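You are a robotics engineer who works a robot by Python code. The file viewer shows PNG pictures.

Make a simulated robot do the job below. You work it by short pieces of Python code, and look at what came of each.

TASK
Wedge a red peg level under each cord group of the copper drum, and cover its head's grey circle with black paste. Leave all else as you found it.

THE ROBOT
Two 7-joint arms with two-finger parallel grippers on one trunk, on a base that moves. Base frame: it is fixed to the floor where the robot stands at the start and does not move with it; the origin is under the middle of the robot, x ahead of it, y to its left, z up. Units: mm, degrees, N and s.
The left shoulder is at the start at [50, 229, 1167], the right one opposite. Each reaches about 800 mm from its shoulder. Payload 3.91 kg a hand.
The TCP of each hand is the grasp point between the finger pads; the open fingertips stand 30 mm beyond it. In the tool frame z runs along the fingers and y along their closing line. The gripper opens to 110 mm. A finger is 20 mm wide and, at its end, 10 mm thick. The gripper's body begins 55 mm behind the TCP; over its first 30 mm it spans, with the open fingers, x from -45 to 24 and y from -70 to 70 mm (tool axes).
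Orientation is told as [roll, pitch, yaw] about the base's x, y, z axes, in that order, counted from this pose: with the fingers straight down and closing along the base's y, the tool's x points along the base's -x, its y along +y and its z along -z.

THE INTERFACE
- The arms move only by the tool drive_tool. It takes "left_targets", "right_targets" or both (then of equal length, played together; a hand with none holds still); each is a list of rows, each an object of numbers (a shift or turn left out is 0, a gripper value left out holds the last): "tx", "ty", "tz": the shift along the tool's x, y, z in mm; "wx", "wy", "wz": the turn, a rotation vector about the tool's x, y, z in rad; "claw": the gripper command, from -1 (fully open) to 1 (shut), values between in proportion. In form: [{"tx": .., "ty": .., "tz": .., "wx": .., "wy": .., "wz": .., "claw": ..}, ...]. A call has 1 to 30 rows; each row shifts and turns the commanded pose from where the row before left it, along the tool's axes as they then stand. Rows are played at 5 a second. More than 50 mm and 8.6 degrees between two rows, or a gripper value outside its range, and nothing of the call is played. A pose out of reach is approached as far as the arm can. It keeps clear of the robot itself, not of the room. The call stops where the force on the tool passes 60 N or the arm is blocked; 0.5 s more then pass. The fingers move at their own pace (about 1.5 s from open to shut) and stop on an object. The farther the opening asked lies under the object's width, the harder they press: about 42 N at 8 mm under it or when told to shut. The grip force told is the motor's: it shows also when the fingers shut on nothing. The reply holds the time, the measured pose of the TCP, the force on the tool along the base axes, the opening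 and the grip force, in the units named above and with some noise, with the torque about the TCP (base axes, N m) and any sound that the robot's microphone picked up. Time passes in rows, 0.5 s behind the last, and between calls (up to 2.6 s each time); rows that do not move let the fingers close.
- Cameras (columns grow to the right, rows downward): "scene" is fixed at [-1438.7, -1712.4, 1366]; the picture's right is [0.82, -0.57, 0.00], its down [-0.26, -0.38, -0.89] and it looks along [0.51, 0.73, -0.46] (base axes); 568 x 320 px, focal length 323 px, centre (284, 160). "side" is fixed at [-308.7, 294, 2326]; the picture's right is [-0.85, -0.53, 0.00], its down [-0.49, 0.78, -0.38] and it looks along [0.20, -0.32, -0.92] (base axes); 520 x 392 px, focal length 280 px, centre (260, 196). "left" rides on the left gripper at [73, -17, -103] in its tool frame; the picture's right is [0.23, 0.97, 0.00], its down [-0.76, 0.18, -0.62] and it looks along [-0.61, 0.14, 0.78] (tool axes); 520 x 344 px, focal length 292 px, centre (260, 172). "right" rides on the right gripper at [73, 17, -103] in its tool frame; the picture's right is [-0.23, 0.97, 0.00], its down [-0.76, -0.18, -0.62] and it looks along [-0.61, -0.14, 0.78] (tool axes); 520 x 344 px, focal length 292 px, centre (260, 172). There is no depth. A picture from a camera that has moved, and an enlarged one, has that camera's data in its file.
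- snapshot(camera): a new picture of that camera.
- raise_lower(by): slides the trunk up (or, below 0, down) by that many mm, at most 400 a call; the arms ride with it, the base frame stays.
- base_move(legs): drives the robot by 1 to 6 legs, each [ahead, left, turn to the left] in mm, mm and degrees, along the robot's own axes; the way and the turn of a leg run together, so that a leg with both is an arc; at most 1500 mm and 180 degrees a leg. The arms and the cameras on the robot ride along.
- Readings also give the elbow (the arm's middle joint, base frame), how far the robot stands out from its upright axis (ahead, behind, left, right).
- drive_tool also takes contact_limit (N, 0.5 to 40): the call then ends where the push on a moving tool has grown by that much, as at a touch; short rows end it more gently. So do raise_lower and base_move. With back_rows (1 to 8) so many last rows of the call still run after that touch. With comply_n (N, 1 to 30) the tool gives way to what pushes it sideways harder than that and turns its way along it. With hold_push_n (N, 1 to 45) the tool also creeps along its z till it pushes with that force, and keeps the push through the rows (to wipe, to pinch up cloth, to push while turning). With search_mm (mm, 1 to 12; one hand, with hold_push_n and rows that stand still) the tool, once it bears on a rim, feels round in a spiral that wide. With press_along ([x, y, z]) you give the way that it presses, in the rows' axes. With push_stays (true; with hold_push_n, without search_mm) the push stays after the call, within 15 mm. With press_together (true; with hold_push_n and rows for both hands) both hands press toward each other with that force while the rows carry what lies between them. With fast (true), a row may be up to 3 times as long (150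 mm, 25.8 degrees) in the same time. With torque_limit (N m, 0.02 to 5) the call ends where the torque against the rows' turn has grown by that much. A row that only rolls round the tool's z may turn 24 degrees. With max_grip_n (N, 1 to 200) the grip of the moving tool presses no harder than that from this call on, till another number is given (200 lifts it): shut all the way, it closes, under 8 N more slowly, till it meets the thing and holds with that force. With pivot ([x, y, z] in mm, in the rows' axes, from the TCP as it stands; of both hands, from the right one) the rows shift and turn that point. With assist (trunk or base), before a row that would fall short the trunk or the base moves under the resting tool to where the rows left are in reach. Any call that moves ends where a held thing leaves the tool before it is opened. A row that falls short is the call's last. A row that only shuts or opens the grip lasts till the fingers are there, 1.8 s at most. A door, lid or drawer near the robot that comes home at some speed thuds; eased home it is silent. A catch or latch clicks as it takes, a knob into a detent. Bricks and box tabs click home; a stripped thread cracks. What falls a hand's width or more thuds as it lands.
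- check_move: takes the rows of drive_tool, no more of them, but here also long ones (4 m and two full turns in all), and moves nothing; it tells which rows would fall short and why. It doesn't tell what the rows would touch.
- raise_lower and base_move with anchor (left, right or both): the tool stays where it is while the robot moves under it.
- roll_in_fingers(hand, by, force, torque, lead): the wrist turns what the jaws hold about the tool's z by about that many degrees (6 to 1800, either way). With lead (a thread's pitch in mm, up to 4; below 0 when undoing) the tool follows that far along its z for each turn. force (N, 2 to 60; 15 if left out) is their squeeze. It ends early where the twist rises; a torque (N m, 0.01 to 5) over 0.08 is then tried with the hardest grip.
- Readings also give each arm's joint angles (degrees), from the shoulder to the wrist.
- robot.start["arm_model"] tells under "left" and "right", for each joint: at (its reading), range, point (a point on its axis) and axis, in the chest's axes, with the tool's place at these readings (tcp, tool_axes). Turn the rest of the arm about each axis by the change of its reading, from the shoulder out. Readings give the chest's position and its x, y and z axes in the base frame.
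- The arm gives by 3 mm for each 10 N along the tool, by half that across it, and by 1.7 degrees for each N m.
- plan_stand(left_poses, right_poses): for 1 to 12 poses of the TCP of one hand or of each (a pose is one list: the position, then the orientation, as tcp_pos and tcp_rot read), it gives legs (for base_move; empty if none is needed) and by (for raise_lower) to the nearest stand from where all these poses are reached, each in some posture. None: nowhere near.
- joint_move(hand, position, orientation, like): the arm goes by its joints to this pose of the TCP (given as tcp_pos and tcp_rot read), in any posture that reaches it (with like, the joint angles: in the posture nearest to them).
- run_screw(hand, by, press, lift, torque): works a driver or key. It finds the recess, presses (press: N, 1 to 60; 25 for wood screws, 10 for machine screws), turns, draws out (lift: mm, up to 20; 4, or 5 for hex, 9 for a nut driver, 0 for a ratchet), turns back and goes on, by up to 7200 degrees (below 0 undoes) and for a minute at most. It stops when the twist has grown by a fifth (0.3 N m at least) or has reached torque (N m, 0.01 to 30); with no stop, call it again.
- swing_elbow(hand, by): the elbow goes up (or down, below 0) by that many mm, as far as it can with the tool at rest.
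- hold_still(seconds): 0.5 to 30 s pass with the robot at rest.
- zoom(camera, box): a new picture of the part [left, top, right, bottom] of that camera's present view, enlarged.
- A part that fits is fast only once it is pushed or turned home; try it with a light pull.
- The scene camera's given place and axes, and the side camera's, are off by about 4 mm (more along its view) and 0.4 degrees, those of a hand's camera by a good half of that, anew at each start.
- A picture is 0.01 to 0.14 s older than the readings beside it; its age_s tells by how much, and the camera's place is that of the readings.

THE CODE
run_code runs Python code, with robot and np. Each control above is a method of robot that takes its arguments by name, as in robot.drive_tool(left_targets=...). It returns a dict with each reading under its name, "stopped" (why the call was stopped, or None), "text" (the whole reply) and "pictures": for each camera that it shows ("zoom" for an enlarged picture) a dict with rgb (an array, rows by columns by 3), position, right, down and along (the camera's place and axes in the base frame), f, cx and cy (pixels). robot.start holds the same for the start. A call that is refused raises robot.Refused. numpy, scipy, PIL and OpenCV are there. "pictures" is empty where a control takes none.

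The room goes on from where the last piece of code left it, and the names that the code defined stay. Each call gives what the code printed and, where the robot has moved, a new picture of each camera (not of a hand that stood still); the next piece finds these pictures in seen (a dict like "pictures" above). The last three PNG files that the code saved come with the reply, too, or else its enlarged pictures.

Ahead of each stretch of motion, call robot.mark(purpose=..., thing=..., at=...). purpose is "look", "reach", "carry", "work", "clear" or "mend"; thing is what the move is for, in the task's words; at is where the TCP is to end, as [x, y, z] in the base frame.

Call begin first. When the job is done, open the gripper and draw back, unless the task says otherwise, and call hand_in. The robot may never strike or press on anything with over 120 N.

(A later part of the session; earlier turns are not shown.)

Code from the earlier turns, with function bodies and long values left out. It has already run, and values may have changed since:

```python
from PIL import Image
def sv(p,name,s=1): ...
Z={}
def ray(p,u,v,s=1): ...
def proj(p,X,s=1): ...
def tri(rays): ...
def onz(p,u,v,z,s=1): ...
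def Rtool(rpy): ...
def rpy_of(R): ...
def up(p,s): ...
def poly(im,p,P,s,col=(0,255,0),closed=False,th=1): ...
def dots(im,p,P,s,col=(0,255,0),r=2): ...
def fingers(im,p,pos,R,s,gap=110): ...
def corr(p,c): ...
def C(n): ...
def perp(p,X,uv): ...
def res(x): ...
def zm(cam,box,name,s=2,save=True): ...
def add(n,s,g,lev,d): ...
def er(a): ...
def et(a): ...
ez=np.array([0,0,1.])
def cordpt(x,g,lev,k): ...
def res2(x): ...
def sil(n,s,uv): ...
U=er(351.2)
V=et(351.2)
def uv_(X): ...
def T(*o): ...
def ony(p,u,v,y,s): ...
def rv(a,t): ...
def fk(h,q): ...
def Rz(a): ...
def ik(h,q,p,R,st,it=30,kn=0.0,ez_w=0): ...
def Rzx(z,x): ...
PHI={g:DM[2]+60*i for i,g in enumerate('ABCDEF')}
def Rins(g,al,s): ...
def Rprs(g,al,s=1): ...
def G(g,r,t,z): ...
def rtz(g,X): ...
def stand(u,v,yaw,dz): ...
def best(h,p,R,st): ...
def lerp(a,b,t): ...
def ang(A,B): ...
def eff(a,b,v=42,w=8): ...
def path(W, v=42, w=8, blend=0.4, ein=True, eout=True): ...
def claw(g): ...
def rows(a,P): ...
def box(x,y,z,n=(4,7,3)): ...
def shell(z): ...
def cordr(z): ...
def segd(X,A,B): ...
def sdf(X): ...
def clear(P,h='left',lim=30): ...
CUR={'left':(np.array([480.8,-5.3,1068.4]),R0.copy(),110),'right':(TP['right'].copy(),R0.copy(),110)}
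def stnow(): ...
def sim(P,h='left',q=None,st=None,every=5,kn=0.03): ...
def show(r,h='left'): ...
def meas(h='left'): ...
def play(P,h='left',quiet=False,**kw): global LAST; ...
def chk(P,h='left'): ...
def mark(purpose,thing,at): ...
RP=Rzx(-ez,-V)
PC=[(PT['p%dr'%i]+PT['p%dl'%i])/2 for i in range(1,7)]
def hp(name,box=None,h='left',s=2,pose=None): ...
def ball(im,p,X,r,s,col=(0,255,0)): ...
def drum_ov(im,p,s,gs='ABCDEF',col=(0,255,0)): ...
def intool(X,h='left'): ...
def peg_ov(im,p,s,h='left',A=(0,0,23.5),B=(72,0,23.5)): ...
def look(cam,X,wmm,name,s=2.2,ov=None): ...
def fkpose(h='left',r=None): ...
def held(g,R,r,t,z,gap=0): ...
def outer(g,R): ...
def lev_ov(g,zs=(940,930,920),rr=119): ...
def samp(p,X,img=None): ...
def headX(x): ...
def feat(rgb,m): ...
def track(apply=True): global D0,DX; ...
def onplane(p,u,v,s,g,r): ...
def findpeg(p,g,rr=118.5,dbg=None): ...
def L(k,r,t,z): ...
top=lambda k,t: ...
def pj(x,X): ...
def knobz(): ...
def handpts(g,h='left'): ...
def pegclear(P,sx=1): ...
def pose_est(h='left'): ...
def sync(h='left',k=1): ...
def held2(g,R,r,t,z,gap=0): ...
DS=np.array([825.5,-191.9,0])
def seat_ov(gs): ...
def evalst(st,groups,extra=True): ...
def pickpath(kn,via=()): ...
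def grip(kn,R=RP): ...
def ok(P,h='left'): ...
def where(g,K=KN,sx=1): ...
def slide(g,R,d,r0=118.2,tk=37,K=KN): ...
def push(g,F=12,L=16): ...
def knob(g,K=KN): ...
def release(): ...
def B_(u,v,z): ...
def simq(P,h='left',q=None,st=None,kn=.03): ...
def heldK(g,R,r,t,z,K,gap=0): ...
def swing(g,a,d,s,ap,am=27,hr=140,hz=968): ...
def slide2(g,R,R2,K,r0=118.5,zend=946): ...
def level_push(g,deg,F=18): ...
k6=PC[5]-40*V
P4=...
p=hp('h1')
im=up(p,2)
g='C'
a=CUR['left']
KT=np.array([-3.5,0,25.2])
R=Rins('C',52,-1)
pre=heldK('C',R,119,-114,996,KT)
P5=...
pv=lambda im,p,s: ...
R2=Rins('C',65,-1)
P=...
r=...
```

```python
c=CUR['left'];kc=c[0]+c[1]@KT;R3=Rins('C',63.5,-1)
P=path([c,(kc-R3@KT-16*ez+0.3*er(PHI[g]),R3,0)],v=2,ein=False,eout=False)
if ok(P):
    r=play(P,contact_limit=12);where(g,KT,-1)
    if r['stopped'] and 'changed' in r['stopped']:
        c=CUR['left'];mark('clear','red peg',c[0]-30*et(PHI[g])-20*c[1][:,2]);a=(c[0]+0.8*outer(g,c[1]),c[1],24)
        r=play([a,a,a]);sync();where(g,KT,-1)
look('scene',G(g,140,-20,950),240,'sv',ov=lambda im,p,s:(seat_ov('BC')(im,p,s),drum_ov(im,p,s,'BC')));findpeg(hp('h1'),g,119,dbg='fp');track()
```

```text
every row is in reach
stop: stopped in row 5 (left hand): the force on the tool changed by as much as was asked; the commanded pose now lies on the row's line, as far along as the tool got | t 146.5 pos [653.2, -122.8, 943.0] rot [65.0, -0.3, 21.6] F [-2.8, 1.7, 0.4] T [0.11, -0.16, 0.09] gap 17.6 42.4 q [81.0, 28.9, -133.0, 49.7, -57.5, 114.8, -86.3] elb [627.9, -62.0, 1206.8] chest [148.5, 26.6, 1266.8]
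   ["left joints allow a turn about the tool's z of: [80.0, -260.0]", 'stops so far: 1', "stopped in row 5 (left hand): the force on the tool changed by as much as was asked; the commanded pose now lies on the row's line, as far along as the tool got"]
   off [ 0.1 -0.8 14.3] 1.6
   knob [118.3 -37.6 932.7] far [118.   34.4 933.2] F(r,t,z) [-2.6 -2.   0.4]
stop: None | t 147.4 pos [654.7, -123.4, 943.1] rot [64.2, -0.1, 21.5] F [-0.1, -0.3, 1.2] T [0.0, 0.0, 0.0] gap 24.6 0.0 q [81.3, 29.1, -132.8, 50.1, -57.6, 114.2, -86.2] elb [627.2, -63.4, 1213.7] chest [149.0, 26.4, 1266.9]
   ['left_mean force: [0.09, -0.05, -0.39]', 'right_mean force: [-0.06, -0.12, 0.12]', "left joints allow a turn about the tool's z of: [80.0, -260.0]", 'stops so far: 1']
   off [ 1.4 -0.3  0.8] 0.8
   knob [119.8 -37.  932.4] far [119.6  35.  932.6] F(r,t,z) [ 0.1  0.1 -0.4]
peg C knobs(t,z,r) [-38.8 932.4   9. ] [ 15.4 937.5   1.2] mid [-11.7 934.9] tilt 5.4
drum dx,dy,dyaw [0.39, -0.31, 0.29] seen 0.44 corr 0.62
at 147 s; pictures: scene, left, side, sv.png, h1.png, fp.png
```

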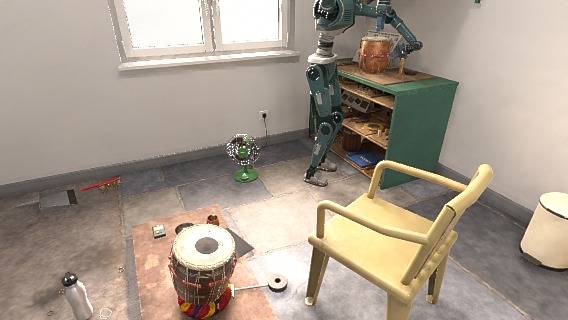

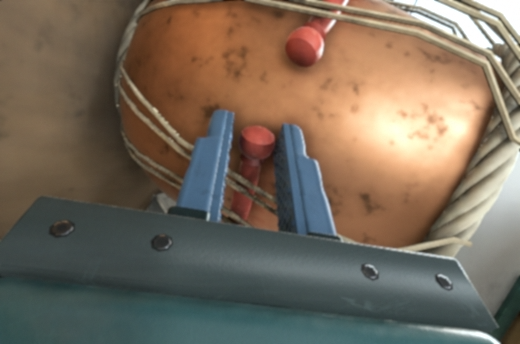

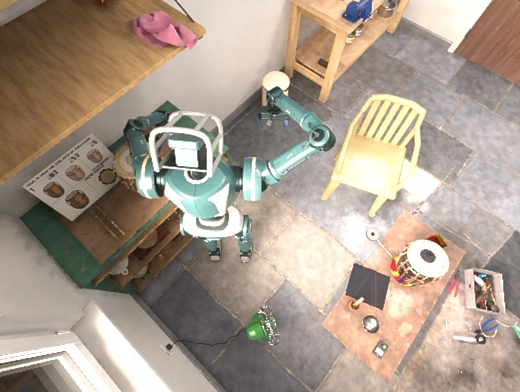

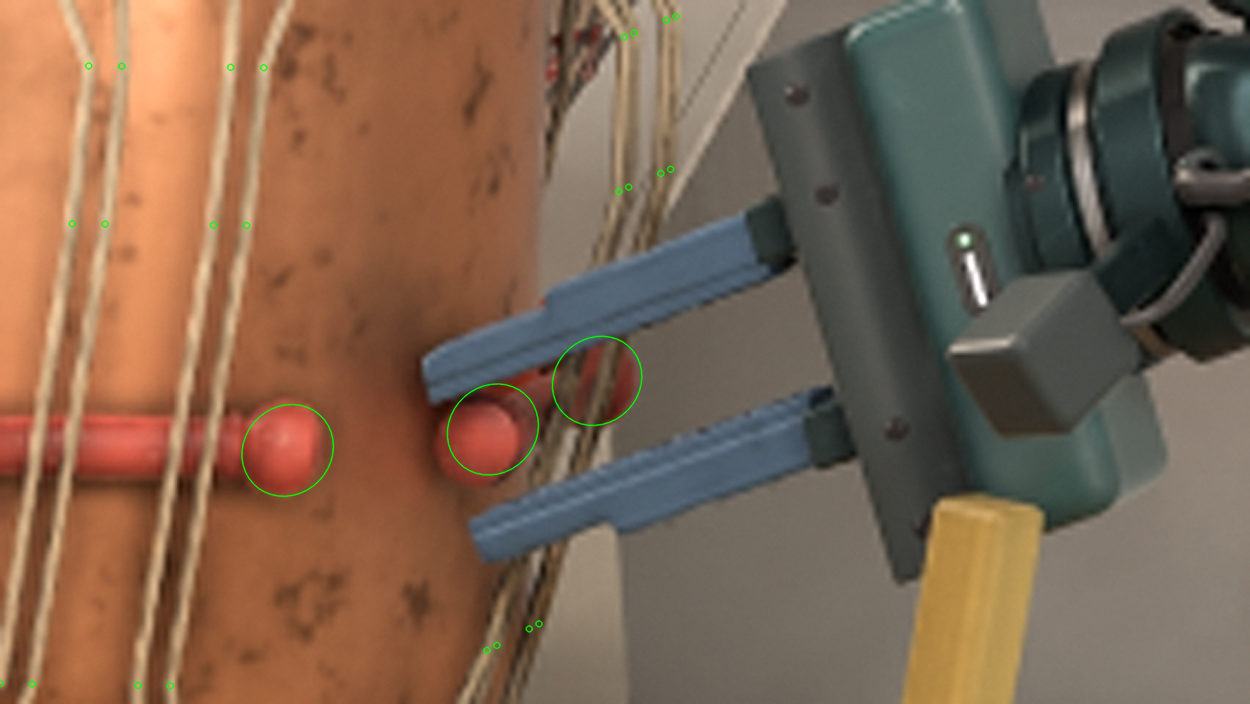

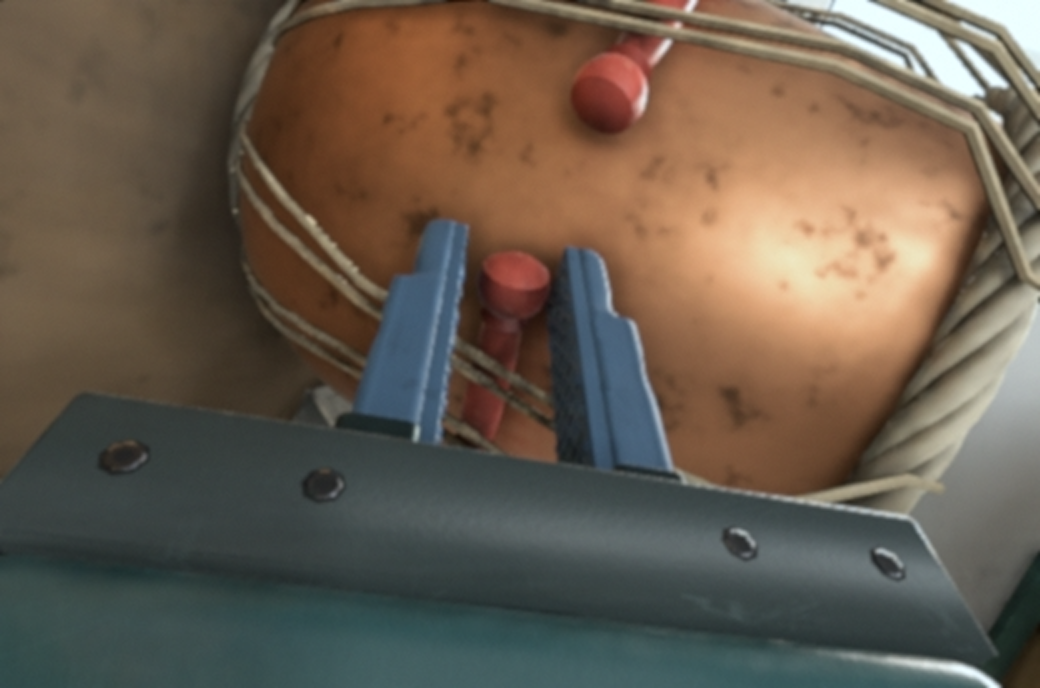

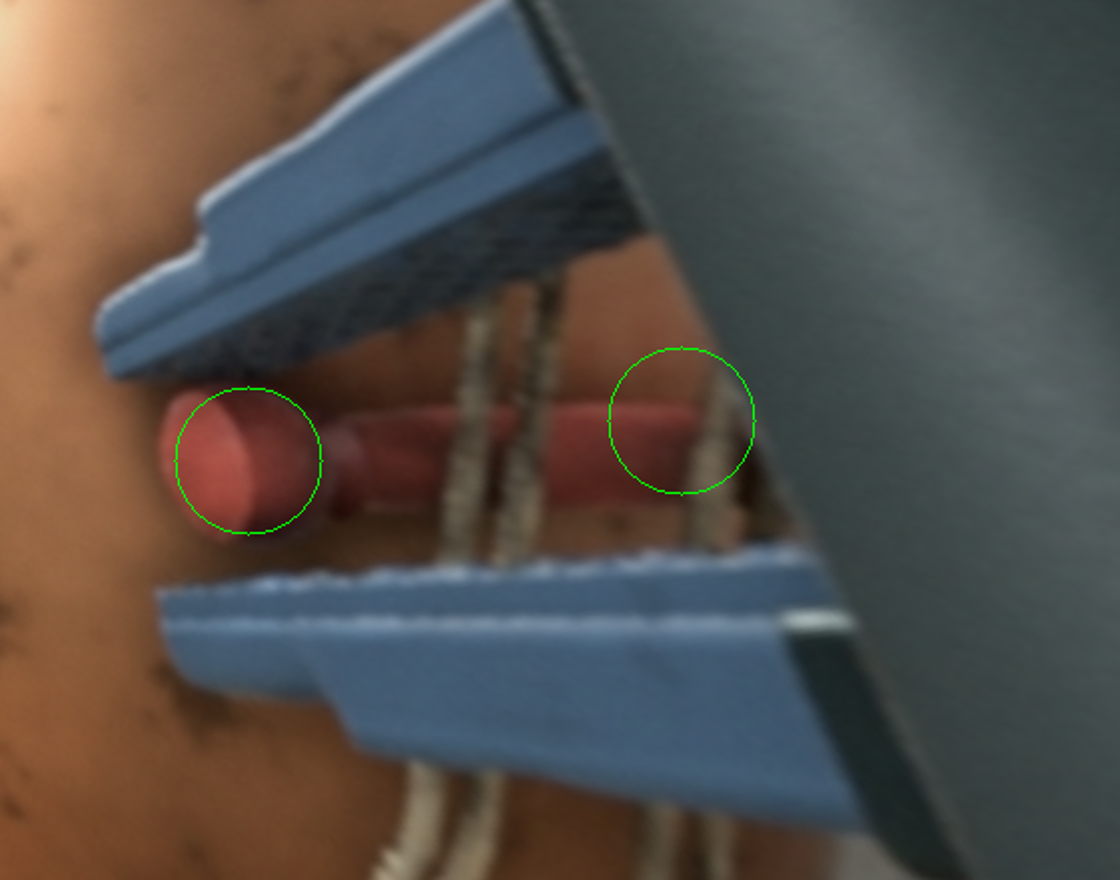

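```python
def boxov(im,p,s,c,du,dv,z0,z1,col=(0,255,0)):
    cs=[c*[1,1,0]+a*du/2*U+b*dv/2*V for a,b in[(-1,-1),(1,-1),(1,1),(-1,1)]]
    for z in(z0,z1): poly(im,p,[x+z*ez for x in cs],s,col,True)
    for x in cs: poly(im,p,[x+z0*ez,x+z1*ez],s,col)
BR=np.array([633.8,-238.8,0])
def br_ov(im,p,s):
    boxov(im,p,s,BR,12,20,835,940);boxov(im,p,s,BR,7,30,817,835,(0,255,255));boxov(im,p,s,BR,25,53,791.5,817.5,(255,0,255))
    poly(im,p,[DS+52*er(a)+814*ez for a in range(0,361,5)],s);poly(im,p,[DS+48*er(a)+810*ez for a in range(0,361,5)],s,(0,255,255))
ims=[]
for n in('ot','st','r1'):
    im=up(Z[n],2);br_ov(im,C(n),2);Image.fromarray(im).save(n+'.png')
a=CUR['left'];gp=(BR+906*ez,RP,40)
Pa=path([a,heldK(g,Rins(g,54,-1),139,-39,944,KT,25)+(.3,),heldK(g,Rins(g,25,-1),172,-48,985,KT,34),(BR+1000*ez,RP,40),gp],v=30)
print(len(Pa),clear(Pa[:-7]));simq(Pa);ok(Pa)
for i,x in enumerate(Pa): print(i,uv_(x[0]+30*x[1][:,2]),x[1].T@(G(g,119,-37.5,933)-x[0]))
```

```text
18 {('fing', 'shell'): (4.9, 0), ('fing', 'cord'): (9.8, 0), ('body', 'brush'): (21.4, 0), ('cam', 'brush'): (19.8, 0), ('fing', 'brush'): (28.9, 10)}
   n 18 err 0 margins [73. 52. 14. 48. 67.  1. 86.] rate [4. 4. 3. 8. 4. 5. 9.]
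every row is in reach
0 [  25.3 -125.5  933.4] [-3.6  0.7 32.2]
1 [  30.  -135.9  940. ] [-4.8  2.  45.1]
2 [  33.  -145.5  949.4] [-7.   3.6 58.3]
3 [  35.5 -154.3  959.4] [-9.3  7.7 71. ]
4 [  37.8 -164.   969.3] [-12.5  15.6  83.1]
5 [  38.7 -175.9  975.5] [-20.5  27.   91. ]
6 [  38.4 -187.6  977.6] [-32.8  36.6  93.5]
7 [  37.5 -198.5  977.1] [-47.4  42.3  92.6]
8 [  36.5 -209.   975.7] [-63.   44.3  89.9]
9 [  35.6 -219.3  974.4] [-79.1  43.3  86.3]
10 [  35.  -229.6  973.2] [-95.2  39.1  82.1]
11 [  34.5 -239.7  972.1] [-110.7   31.8   77.4]
12 [  34.1 -249.8  970. ] [-125.1   21.3   71.4]
13 [  33.9 -258.9  952.8] [-136.9    9.    50.4]
14 [  33.9 -260.4  924.5] [-138.7    6.5   21.5]
15 [  33.9 -260.4  900.3] [-138.7    6.5   -2.7]
16 [  33.9 -260.4  884.1] [-138.7    6.5  -18.9]
17 [  33.9 -260.4  876. ] [-138.7    6.5  -27. ]
at 147 s; pictures: scene, side, ot.png, st.png, r1.png
```

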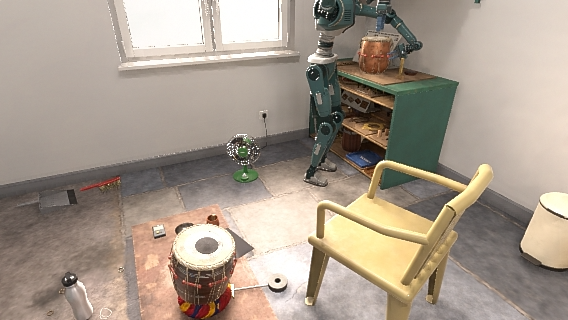

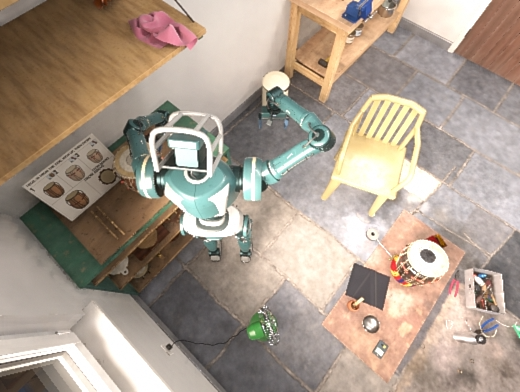

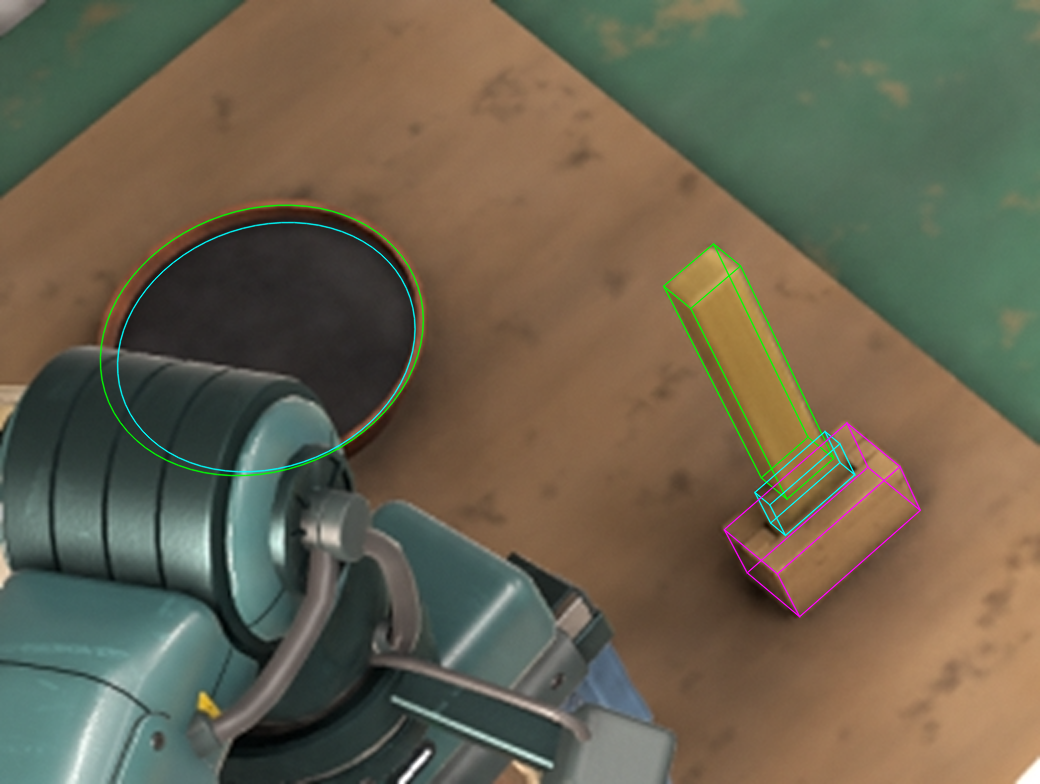

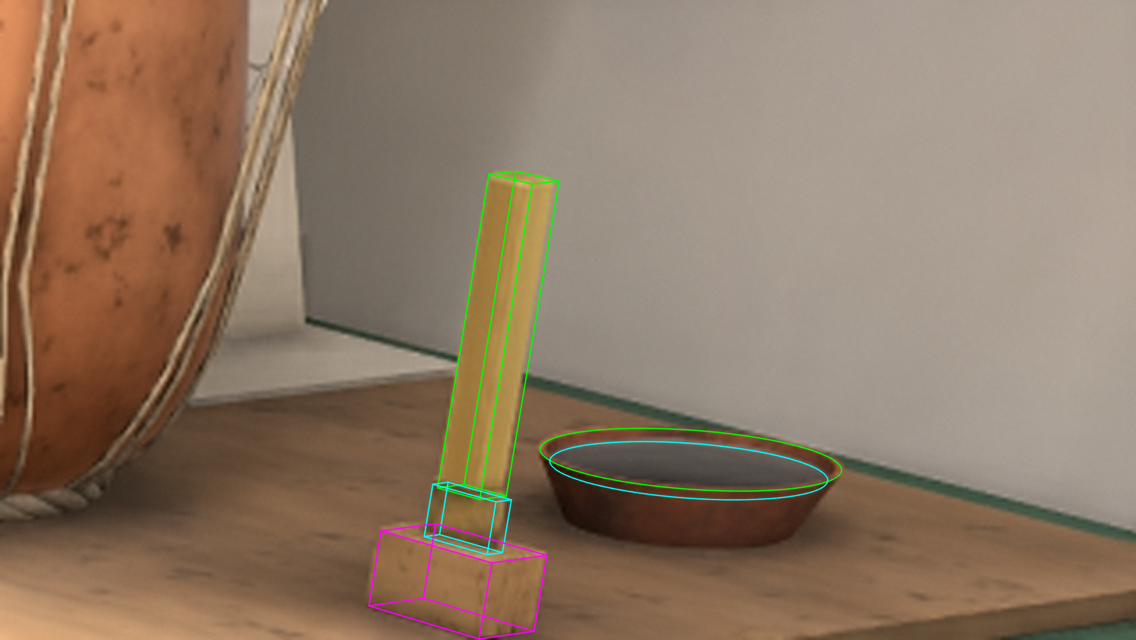

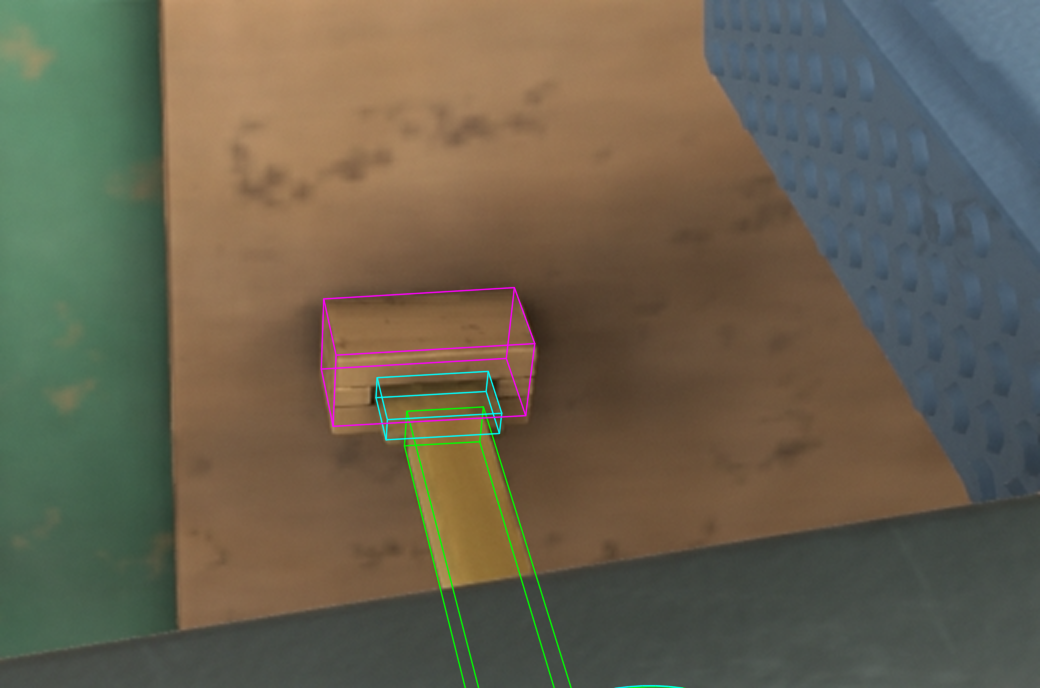

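```python
BR=np.array([633.8,-238.6,0]);mark('reach','paste brush',BR+906*ez)
r=play(Pa);sync();print(BR+906*ez-CUR['left'][0])
p=hp('h1');im=up(p,2);br_ov(im,p,2);seat_ov('BC')(im,p,2);Image.fromarray(im).save('h1.png')
look('scene',B_(30,-180,890),420,'sv',ov=lambda im,p,s:(seat_ov('BC')(im,p,s),br_ov(im,p,s)))
look('scene',G('C',119,0,935),160,'sw',ov=lambda im,p,s:(seat_ov('C')(im,p,s)))
```

```text
stop: None | t 151.4 pos [631.1, -239.7, 903.6] rot [0.2, -0.3, 81.0] F [0.1, 0.4, 0.7] T [0.01, 0.01, 0.02] gap 38.5 0.0 q [90.7, 45.0, -123.9, 89.1, -88.6, 56.9, 3.7] elb [667.5, 11.4, 1256.6] chest [148.8, 26.3, 1267.4]
   ["left joints allow a turn about the tool's z of: [170.0, -170.0]", 'stops so far: 1']
   off [-2.7 -0.9 -2.4] 0.4
[2.6 1.  2. ]
at 151 s; pictures: scene, left, side, h1.png, sv.png, sw.png
```

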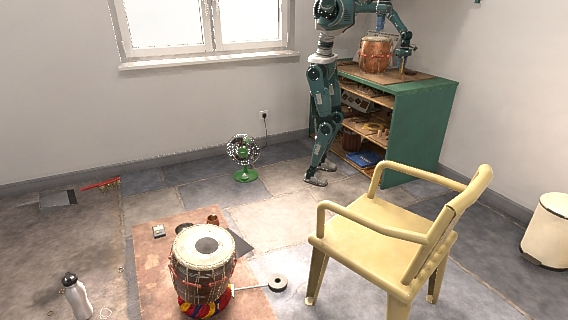

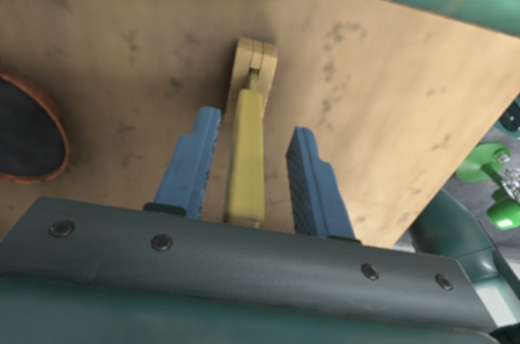

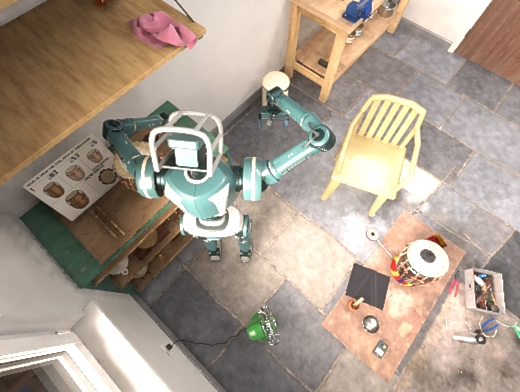

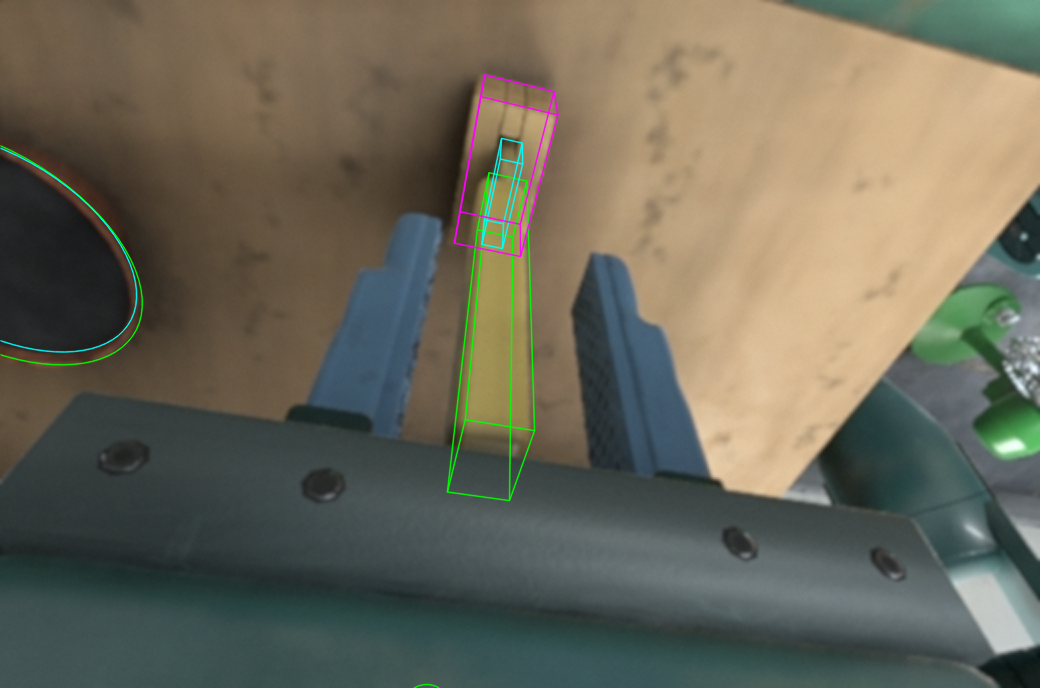

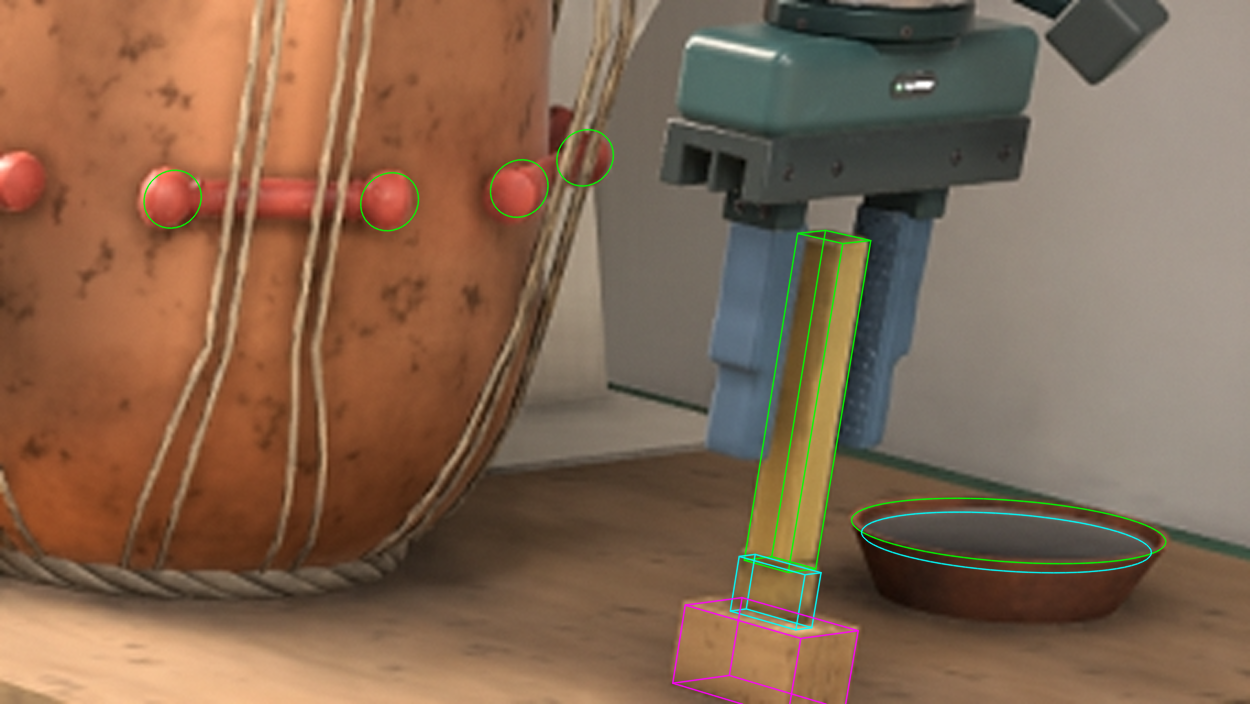

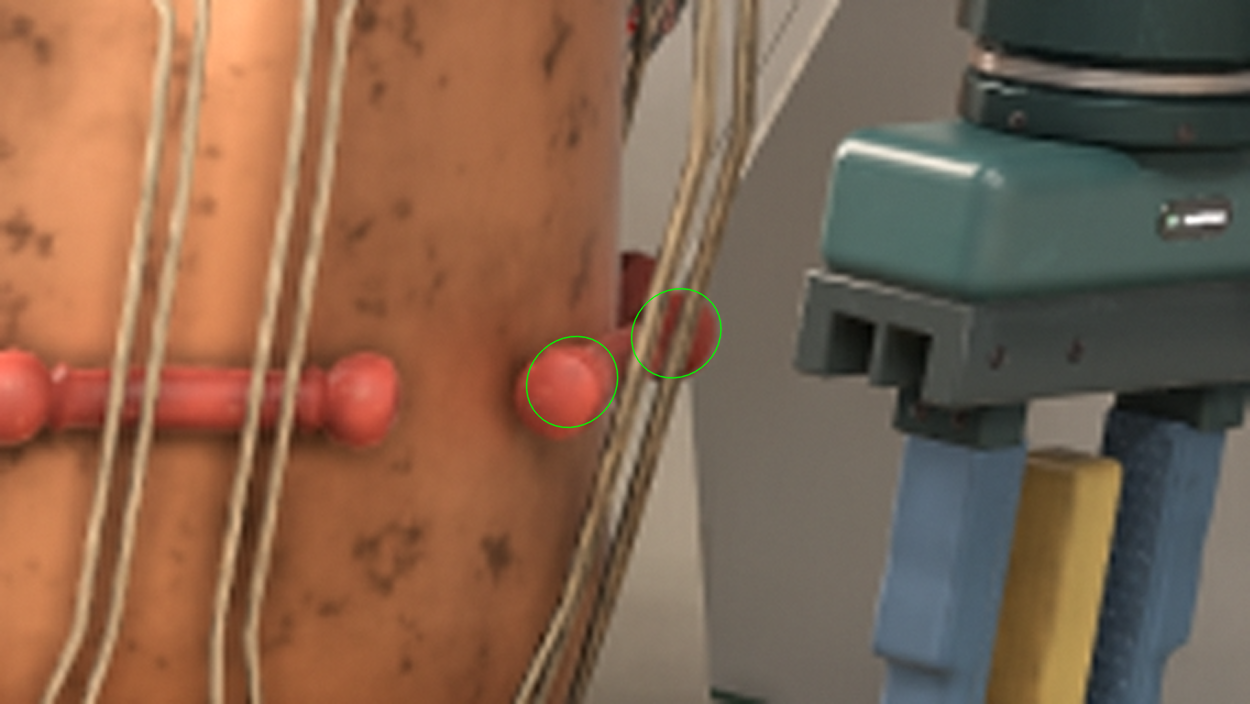

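```python
gp=BR+0.5*U+906*ez
r=play([(gp,RP,40),(gp,RP,0)]);sync(k=.7);HOME=CUR['left'];print(HOME[0],rpy_of(HOME[1]))
hp('bh');look('scene',B_(34,-260,850),200,'bs')
mark('carry','paste brush',DS+945*ez)
c=CUR['left'];P=path([c,(c[0]+62*ez,c[1],0,.3),(DS+958*ez,RP,0,.3),(DS+942*ez,RP,0)],v=35)
print([np.round(x[0]-c[0]).tolist() for x in P[:4]])
if 9<r['left_finger_gap']<15 and ok(P): r=play(P);sync()
hp('h1');look('scene',DS+850*ez,220,'sv',ov=lambda im,p,s:[dots(im,p,[CUR['left'][0]-L_*ez+t*V for t in(-15,0,15)],s) for L_ in(110,115)])
```

```text
stop: None | t 152.3 pos [634.1, -237.6, 905.4] rot [-0.1, -0.1, 81.1] F [-0.7, -0.5, -0.1] T [0.01, -0.02, 0.03] gap 13.2 41.7 q [91.0, 45.5, -123.9, 89.3, -89.0, 56.9, 3.6] elb [668.8, 10.1, 1258.6] chest [148.8, 26.3, 1267.4]
   ["left joints allow a turn about the tool's z of: [170.0, -170.0]", 'stops so far: 1']
   off [-0.2  1.1 -0.6] 0.2
[ 634.5 -238.4  906. ] [-0.1 -0.1 81.1]
[[0.0, 0.0, 13.0], [0.0, 0.0, 40.0], [20.0, 5.0, 60.0], [52.0, 13.0, 59.0]]
every row is in reach
stop: None | t 154.7 pos [827.2, -193.3, 943.6] rot [-0.1, 0.0, 81.4] F [0.5, -0.1, -0.2] T [0.01, 0.03, 0.02] gap 13.3 42.3 q [88.3, 50.6, -118.0, 55.4, -73.3, 65.6, -38.0] elb [674.5, 35.9, 1254.6] chest [148.9, 26.2, 1267.6]
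   ["left joints allow a turn about the tool's z of: [130.0, -210.0]", 'stops so far: 1']
   off [ 1.7 -1.4  1.6] 0.2
at 155 s; pictures: scene, left, side, bs.png, h1.png, sv.png
```

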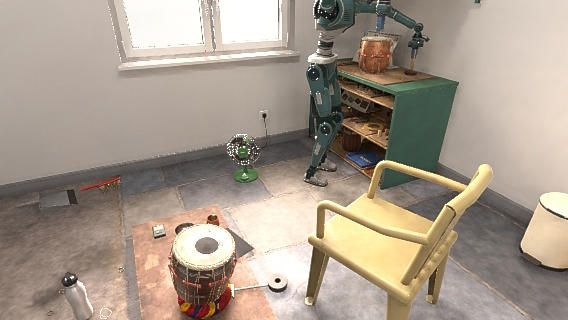

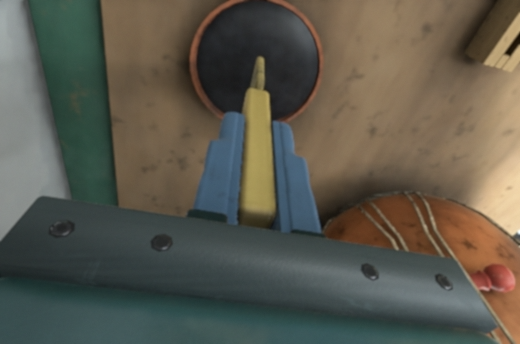

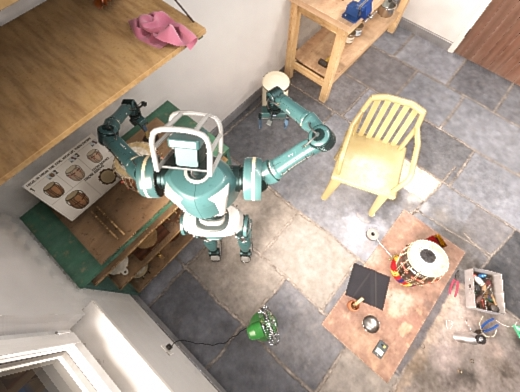

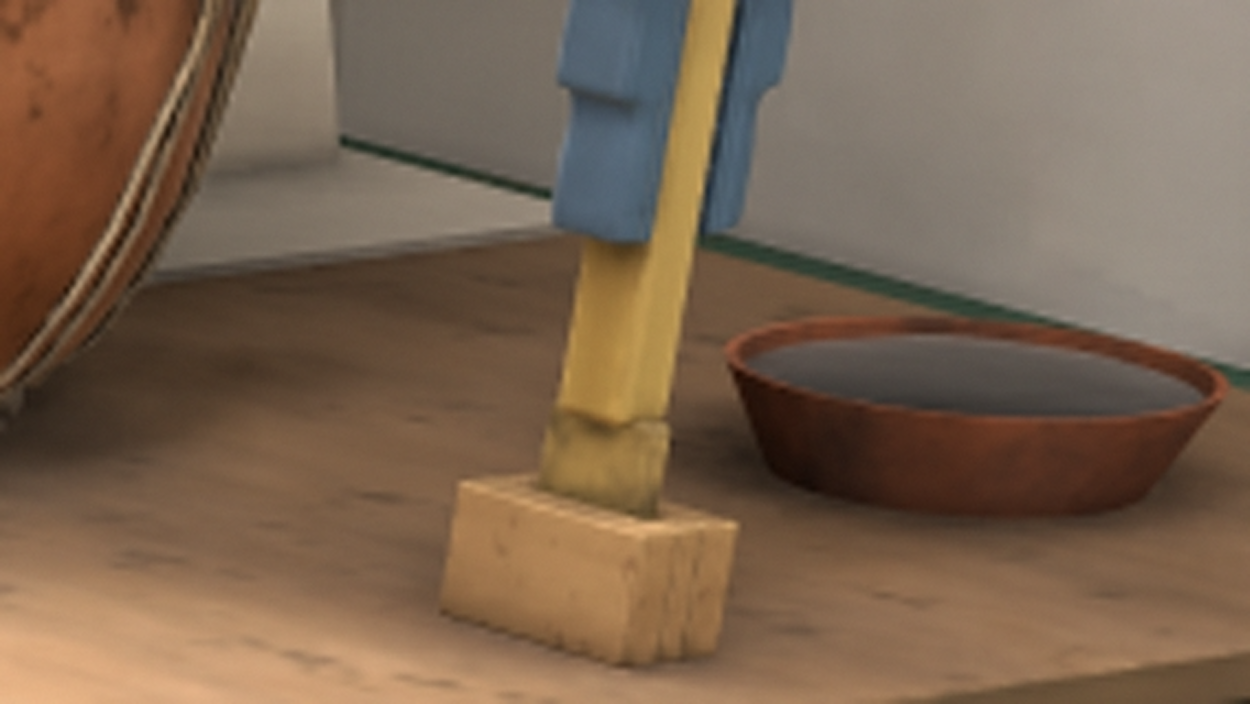

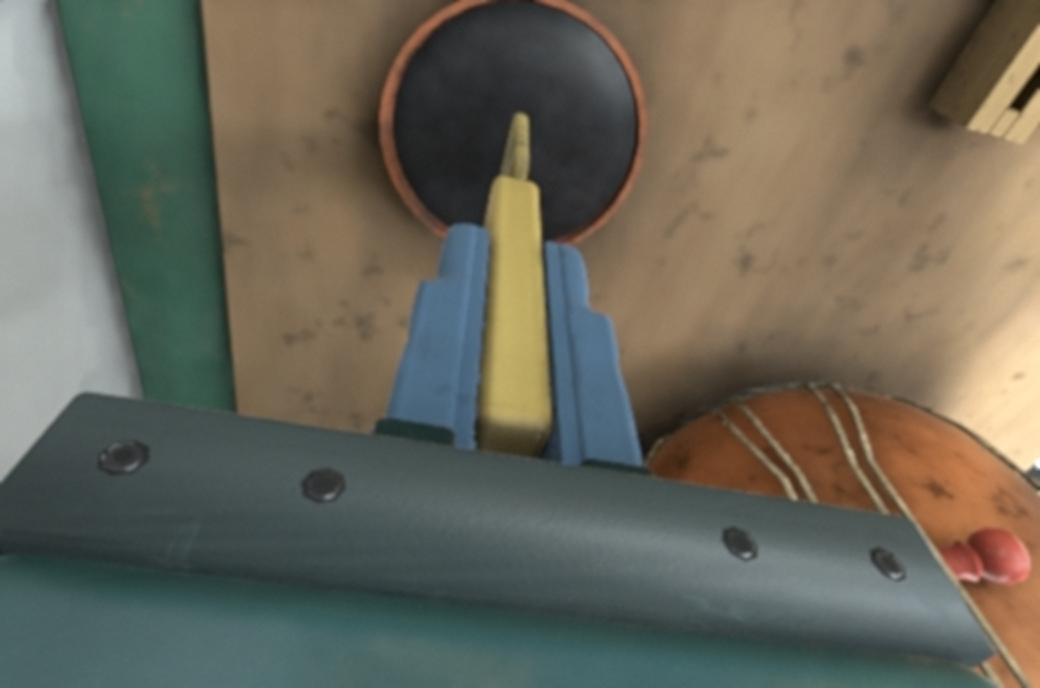

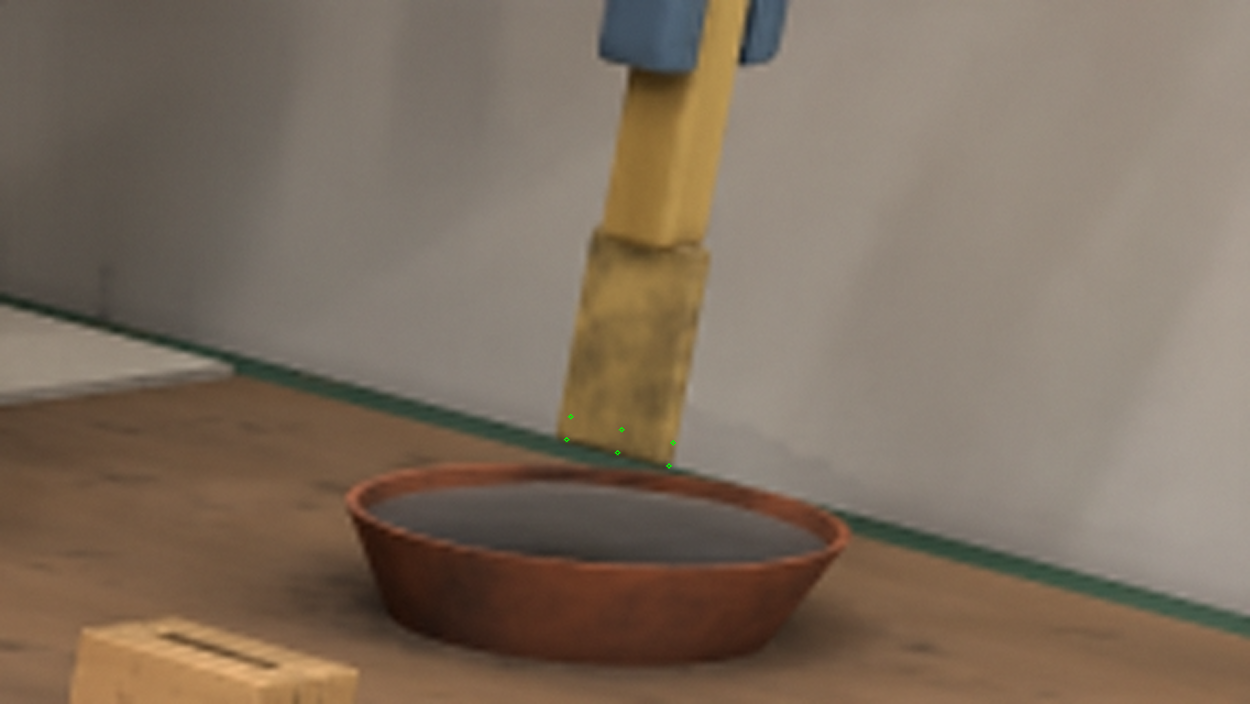

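```python
LT=114.5
mark('work','black paste',DS+(800+LT)*ez)
c=CUR['left'];P=path([c,(DS+(800+LT)*ez,RP,0)],v=5,ein=False,eout=False)
r=play(P,contact_limit=3);sync()
look('scene',DS+850*ez,220,'sw')
c=CUR['left'];P=path([c,(DS+(835+LT)*ez,RP,0)],v=20);r=play(P);sync()
hp('h1');look('scene',DS+850*ez,220,'sv')
def tip(u,v,z,R=RP): return (B_(u,v,z)-LT*R[:,2],R,0)
Pt=path([CUR['left'],tip(195,-165,1090),tip(38,0,1085),tip(38,0,1058)],v=40)
Ps=[tip(u,v,1050) for u,v in[(38,0),(-38,0),(-28,-13),(0,-25),(38,0),(0,25),(-28,13),(-38,0)]]
q=simq(Pt);simq(Ps,q=q);ok(Pt+Ps)
```

```text
stop: stopped in row 5 (left hand): the force on the tool changed by as much as was asked; the commanded pose now lies on the row's line, as far along as the tool got | t 156.1 pos [824.4, -190.5, 930.4] rot [-0.1, 0.0, 81.5] F [0.0, 0.2, -1.0] T [0.0, -0.03, -0.03] gap 13.3 42.4 q [86.5, 50.4, -117.7, 55.0, -73.4, 64.1, -38.0] elb [673.6, 35.2, 1245.5] chest [148.6, 26.3, 1267.6]
   ["left joints allow a turn about the tool's z of: [130.0, -210.0]", 'stops so far: 1', "stopped in row 5 (left hand): the force on the tool changed by as much as was asked; the commanded pose now lies on the row's line, as far along as the tool got"]
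   off [-1.1  1.4 15.9] 0.3
stop: None | t 157.0 pos [824.6, -191.7, 949.3] rot [0.0, 0.4, 81.0] F [0.6, -0.7, -0.2] T [0.0, -0.01, -0.03] gap 13.3 41.7 q [89.0, 51.7, -117.3, 56.8, -73.9, 66.1, -38.0] elb [676.5, 44.4, 1255.2] chest [148.8, 26.3, 1267.6]
   ["left joints allow a turn about the tool's z of: [130.0, -210.0]", 'stops so far: 1']
   off [-0.9  0.2 -0.2] 0.4
   n 14 err 3 margins [ 49.  45.  30.  22.  82.   0. 134.] rate [4. 7. 4. 9. 2. 6. 3.]
   n 8 err 0 margins [ 56.  37.  56.   6.  82.   4. 154.] rate [ 3.  8.  5. 15.  7.  2. 12.]
every row is in reach
at 157 s; pictures: scene, left, side, sw.png, h1.png, sv.png
```

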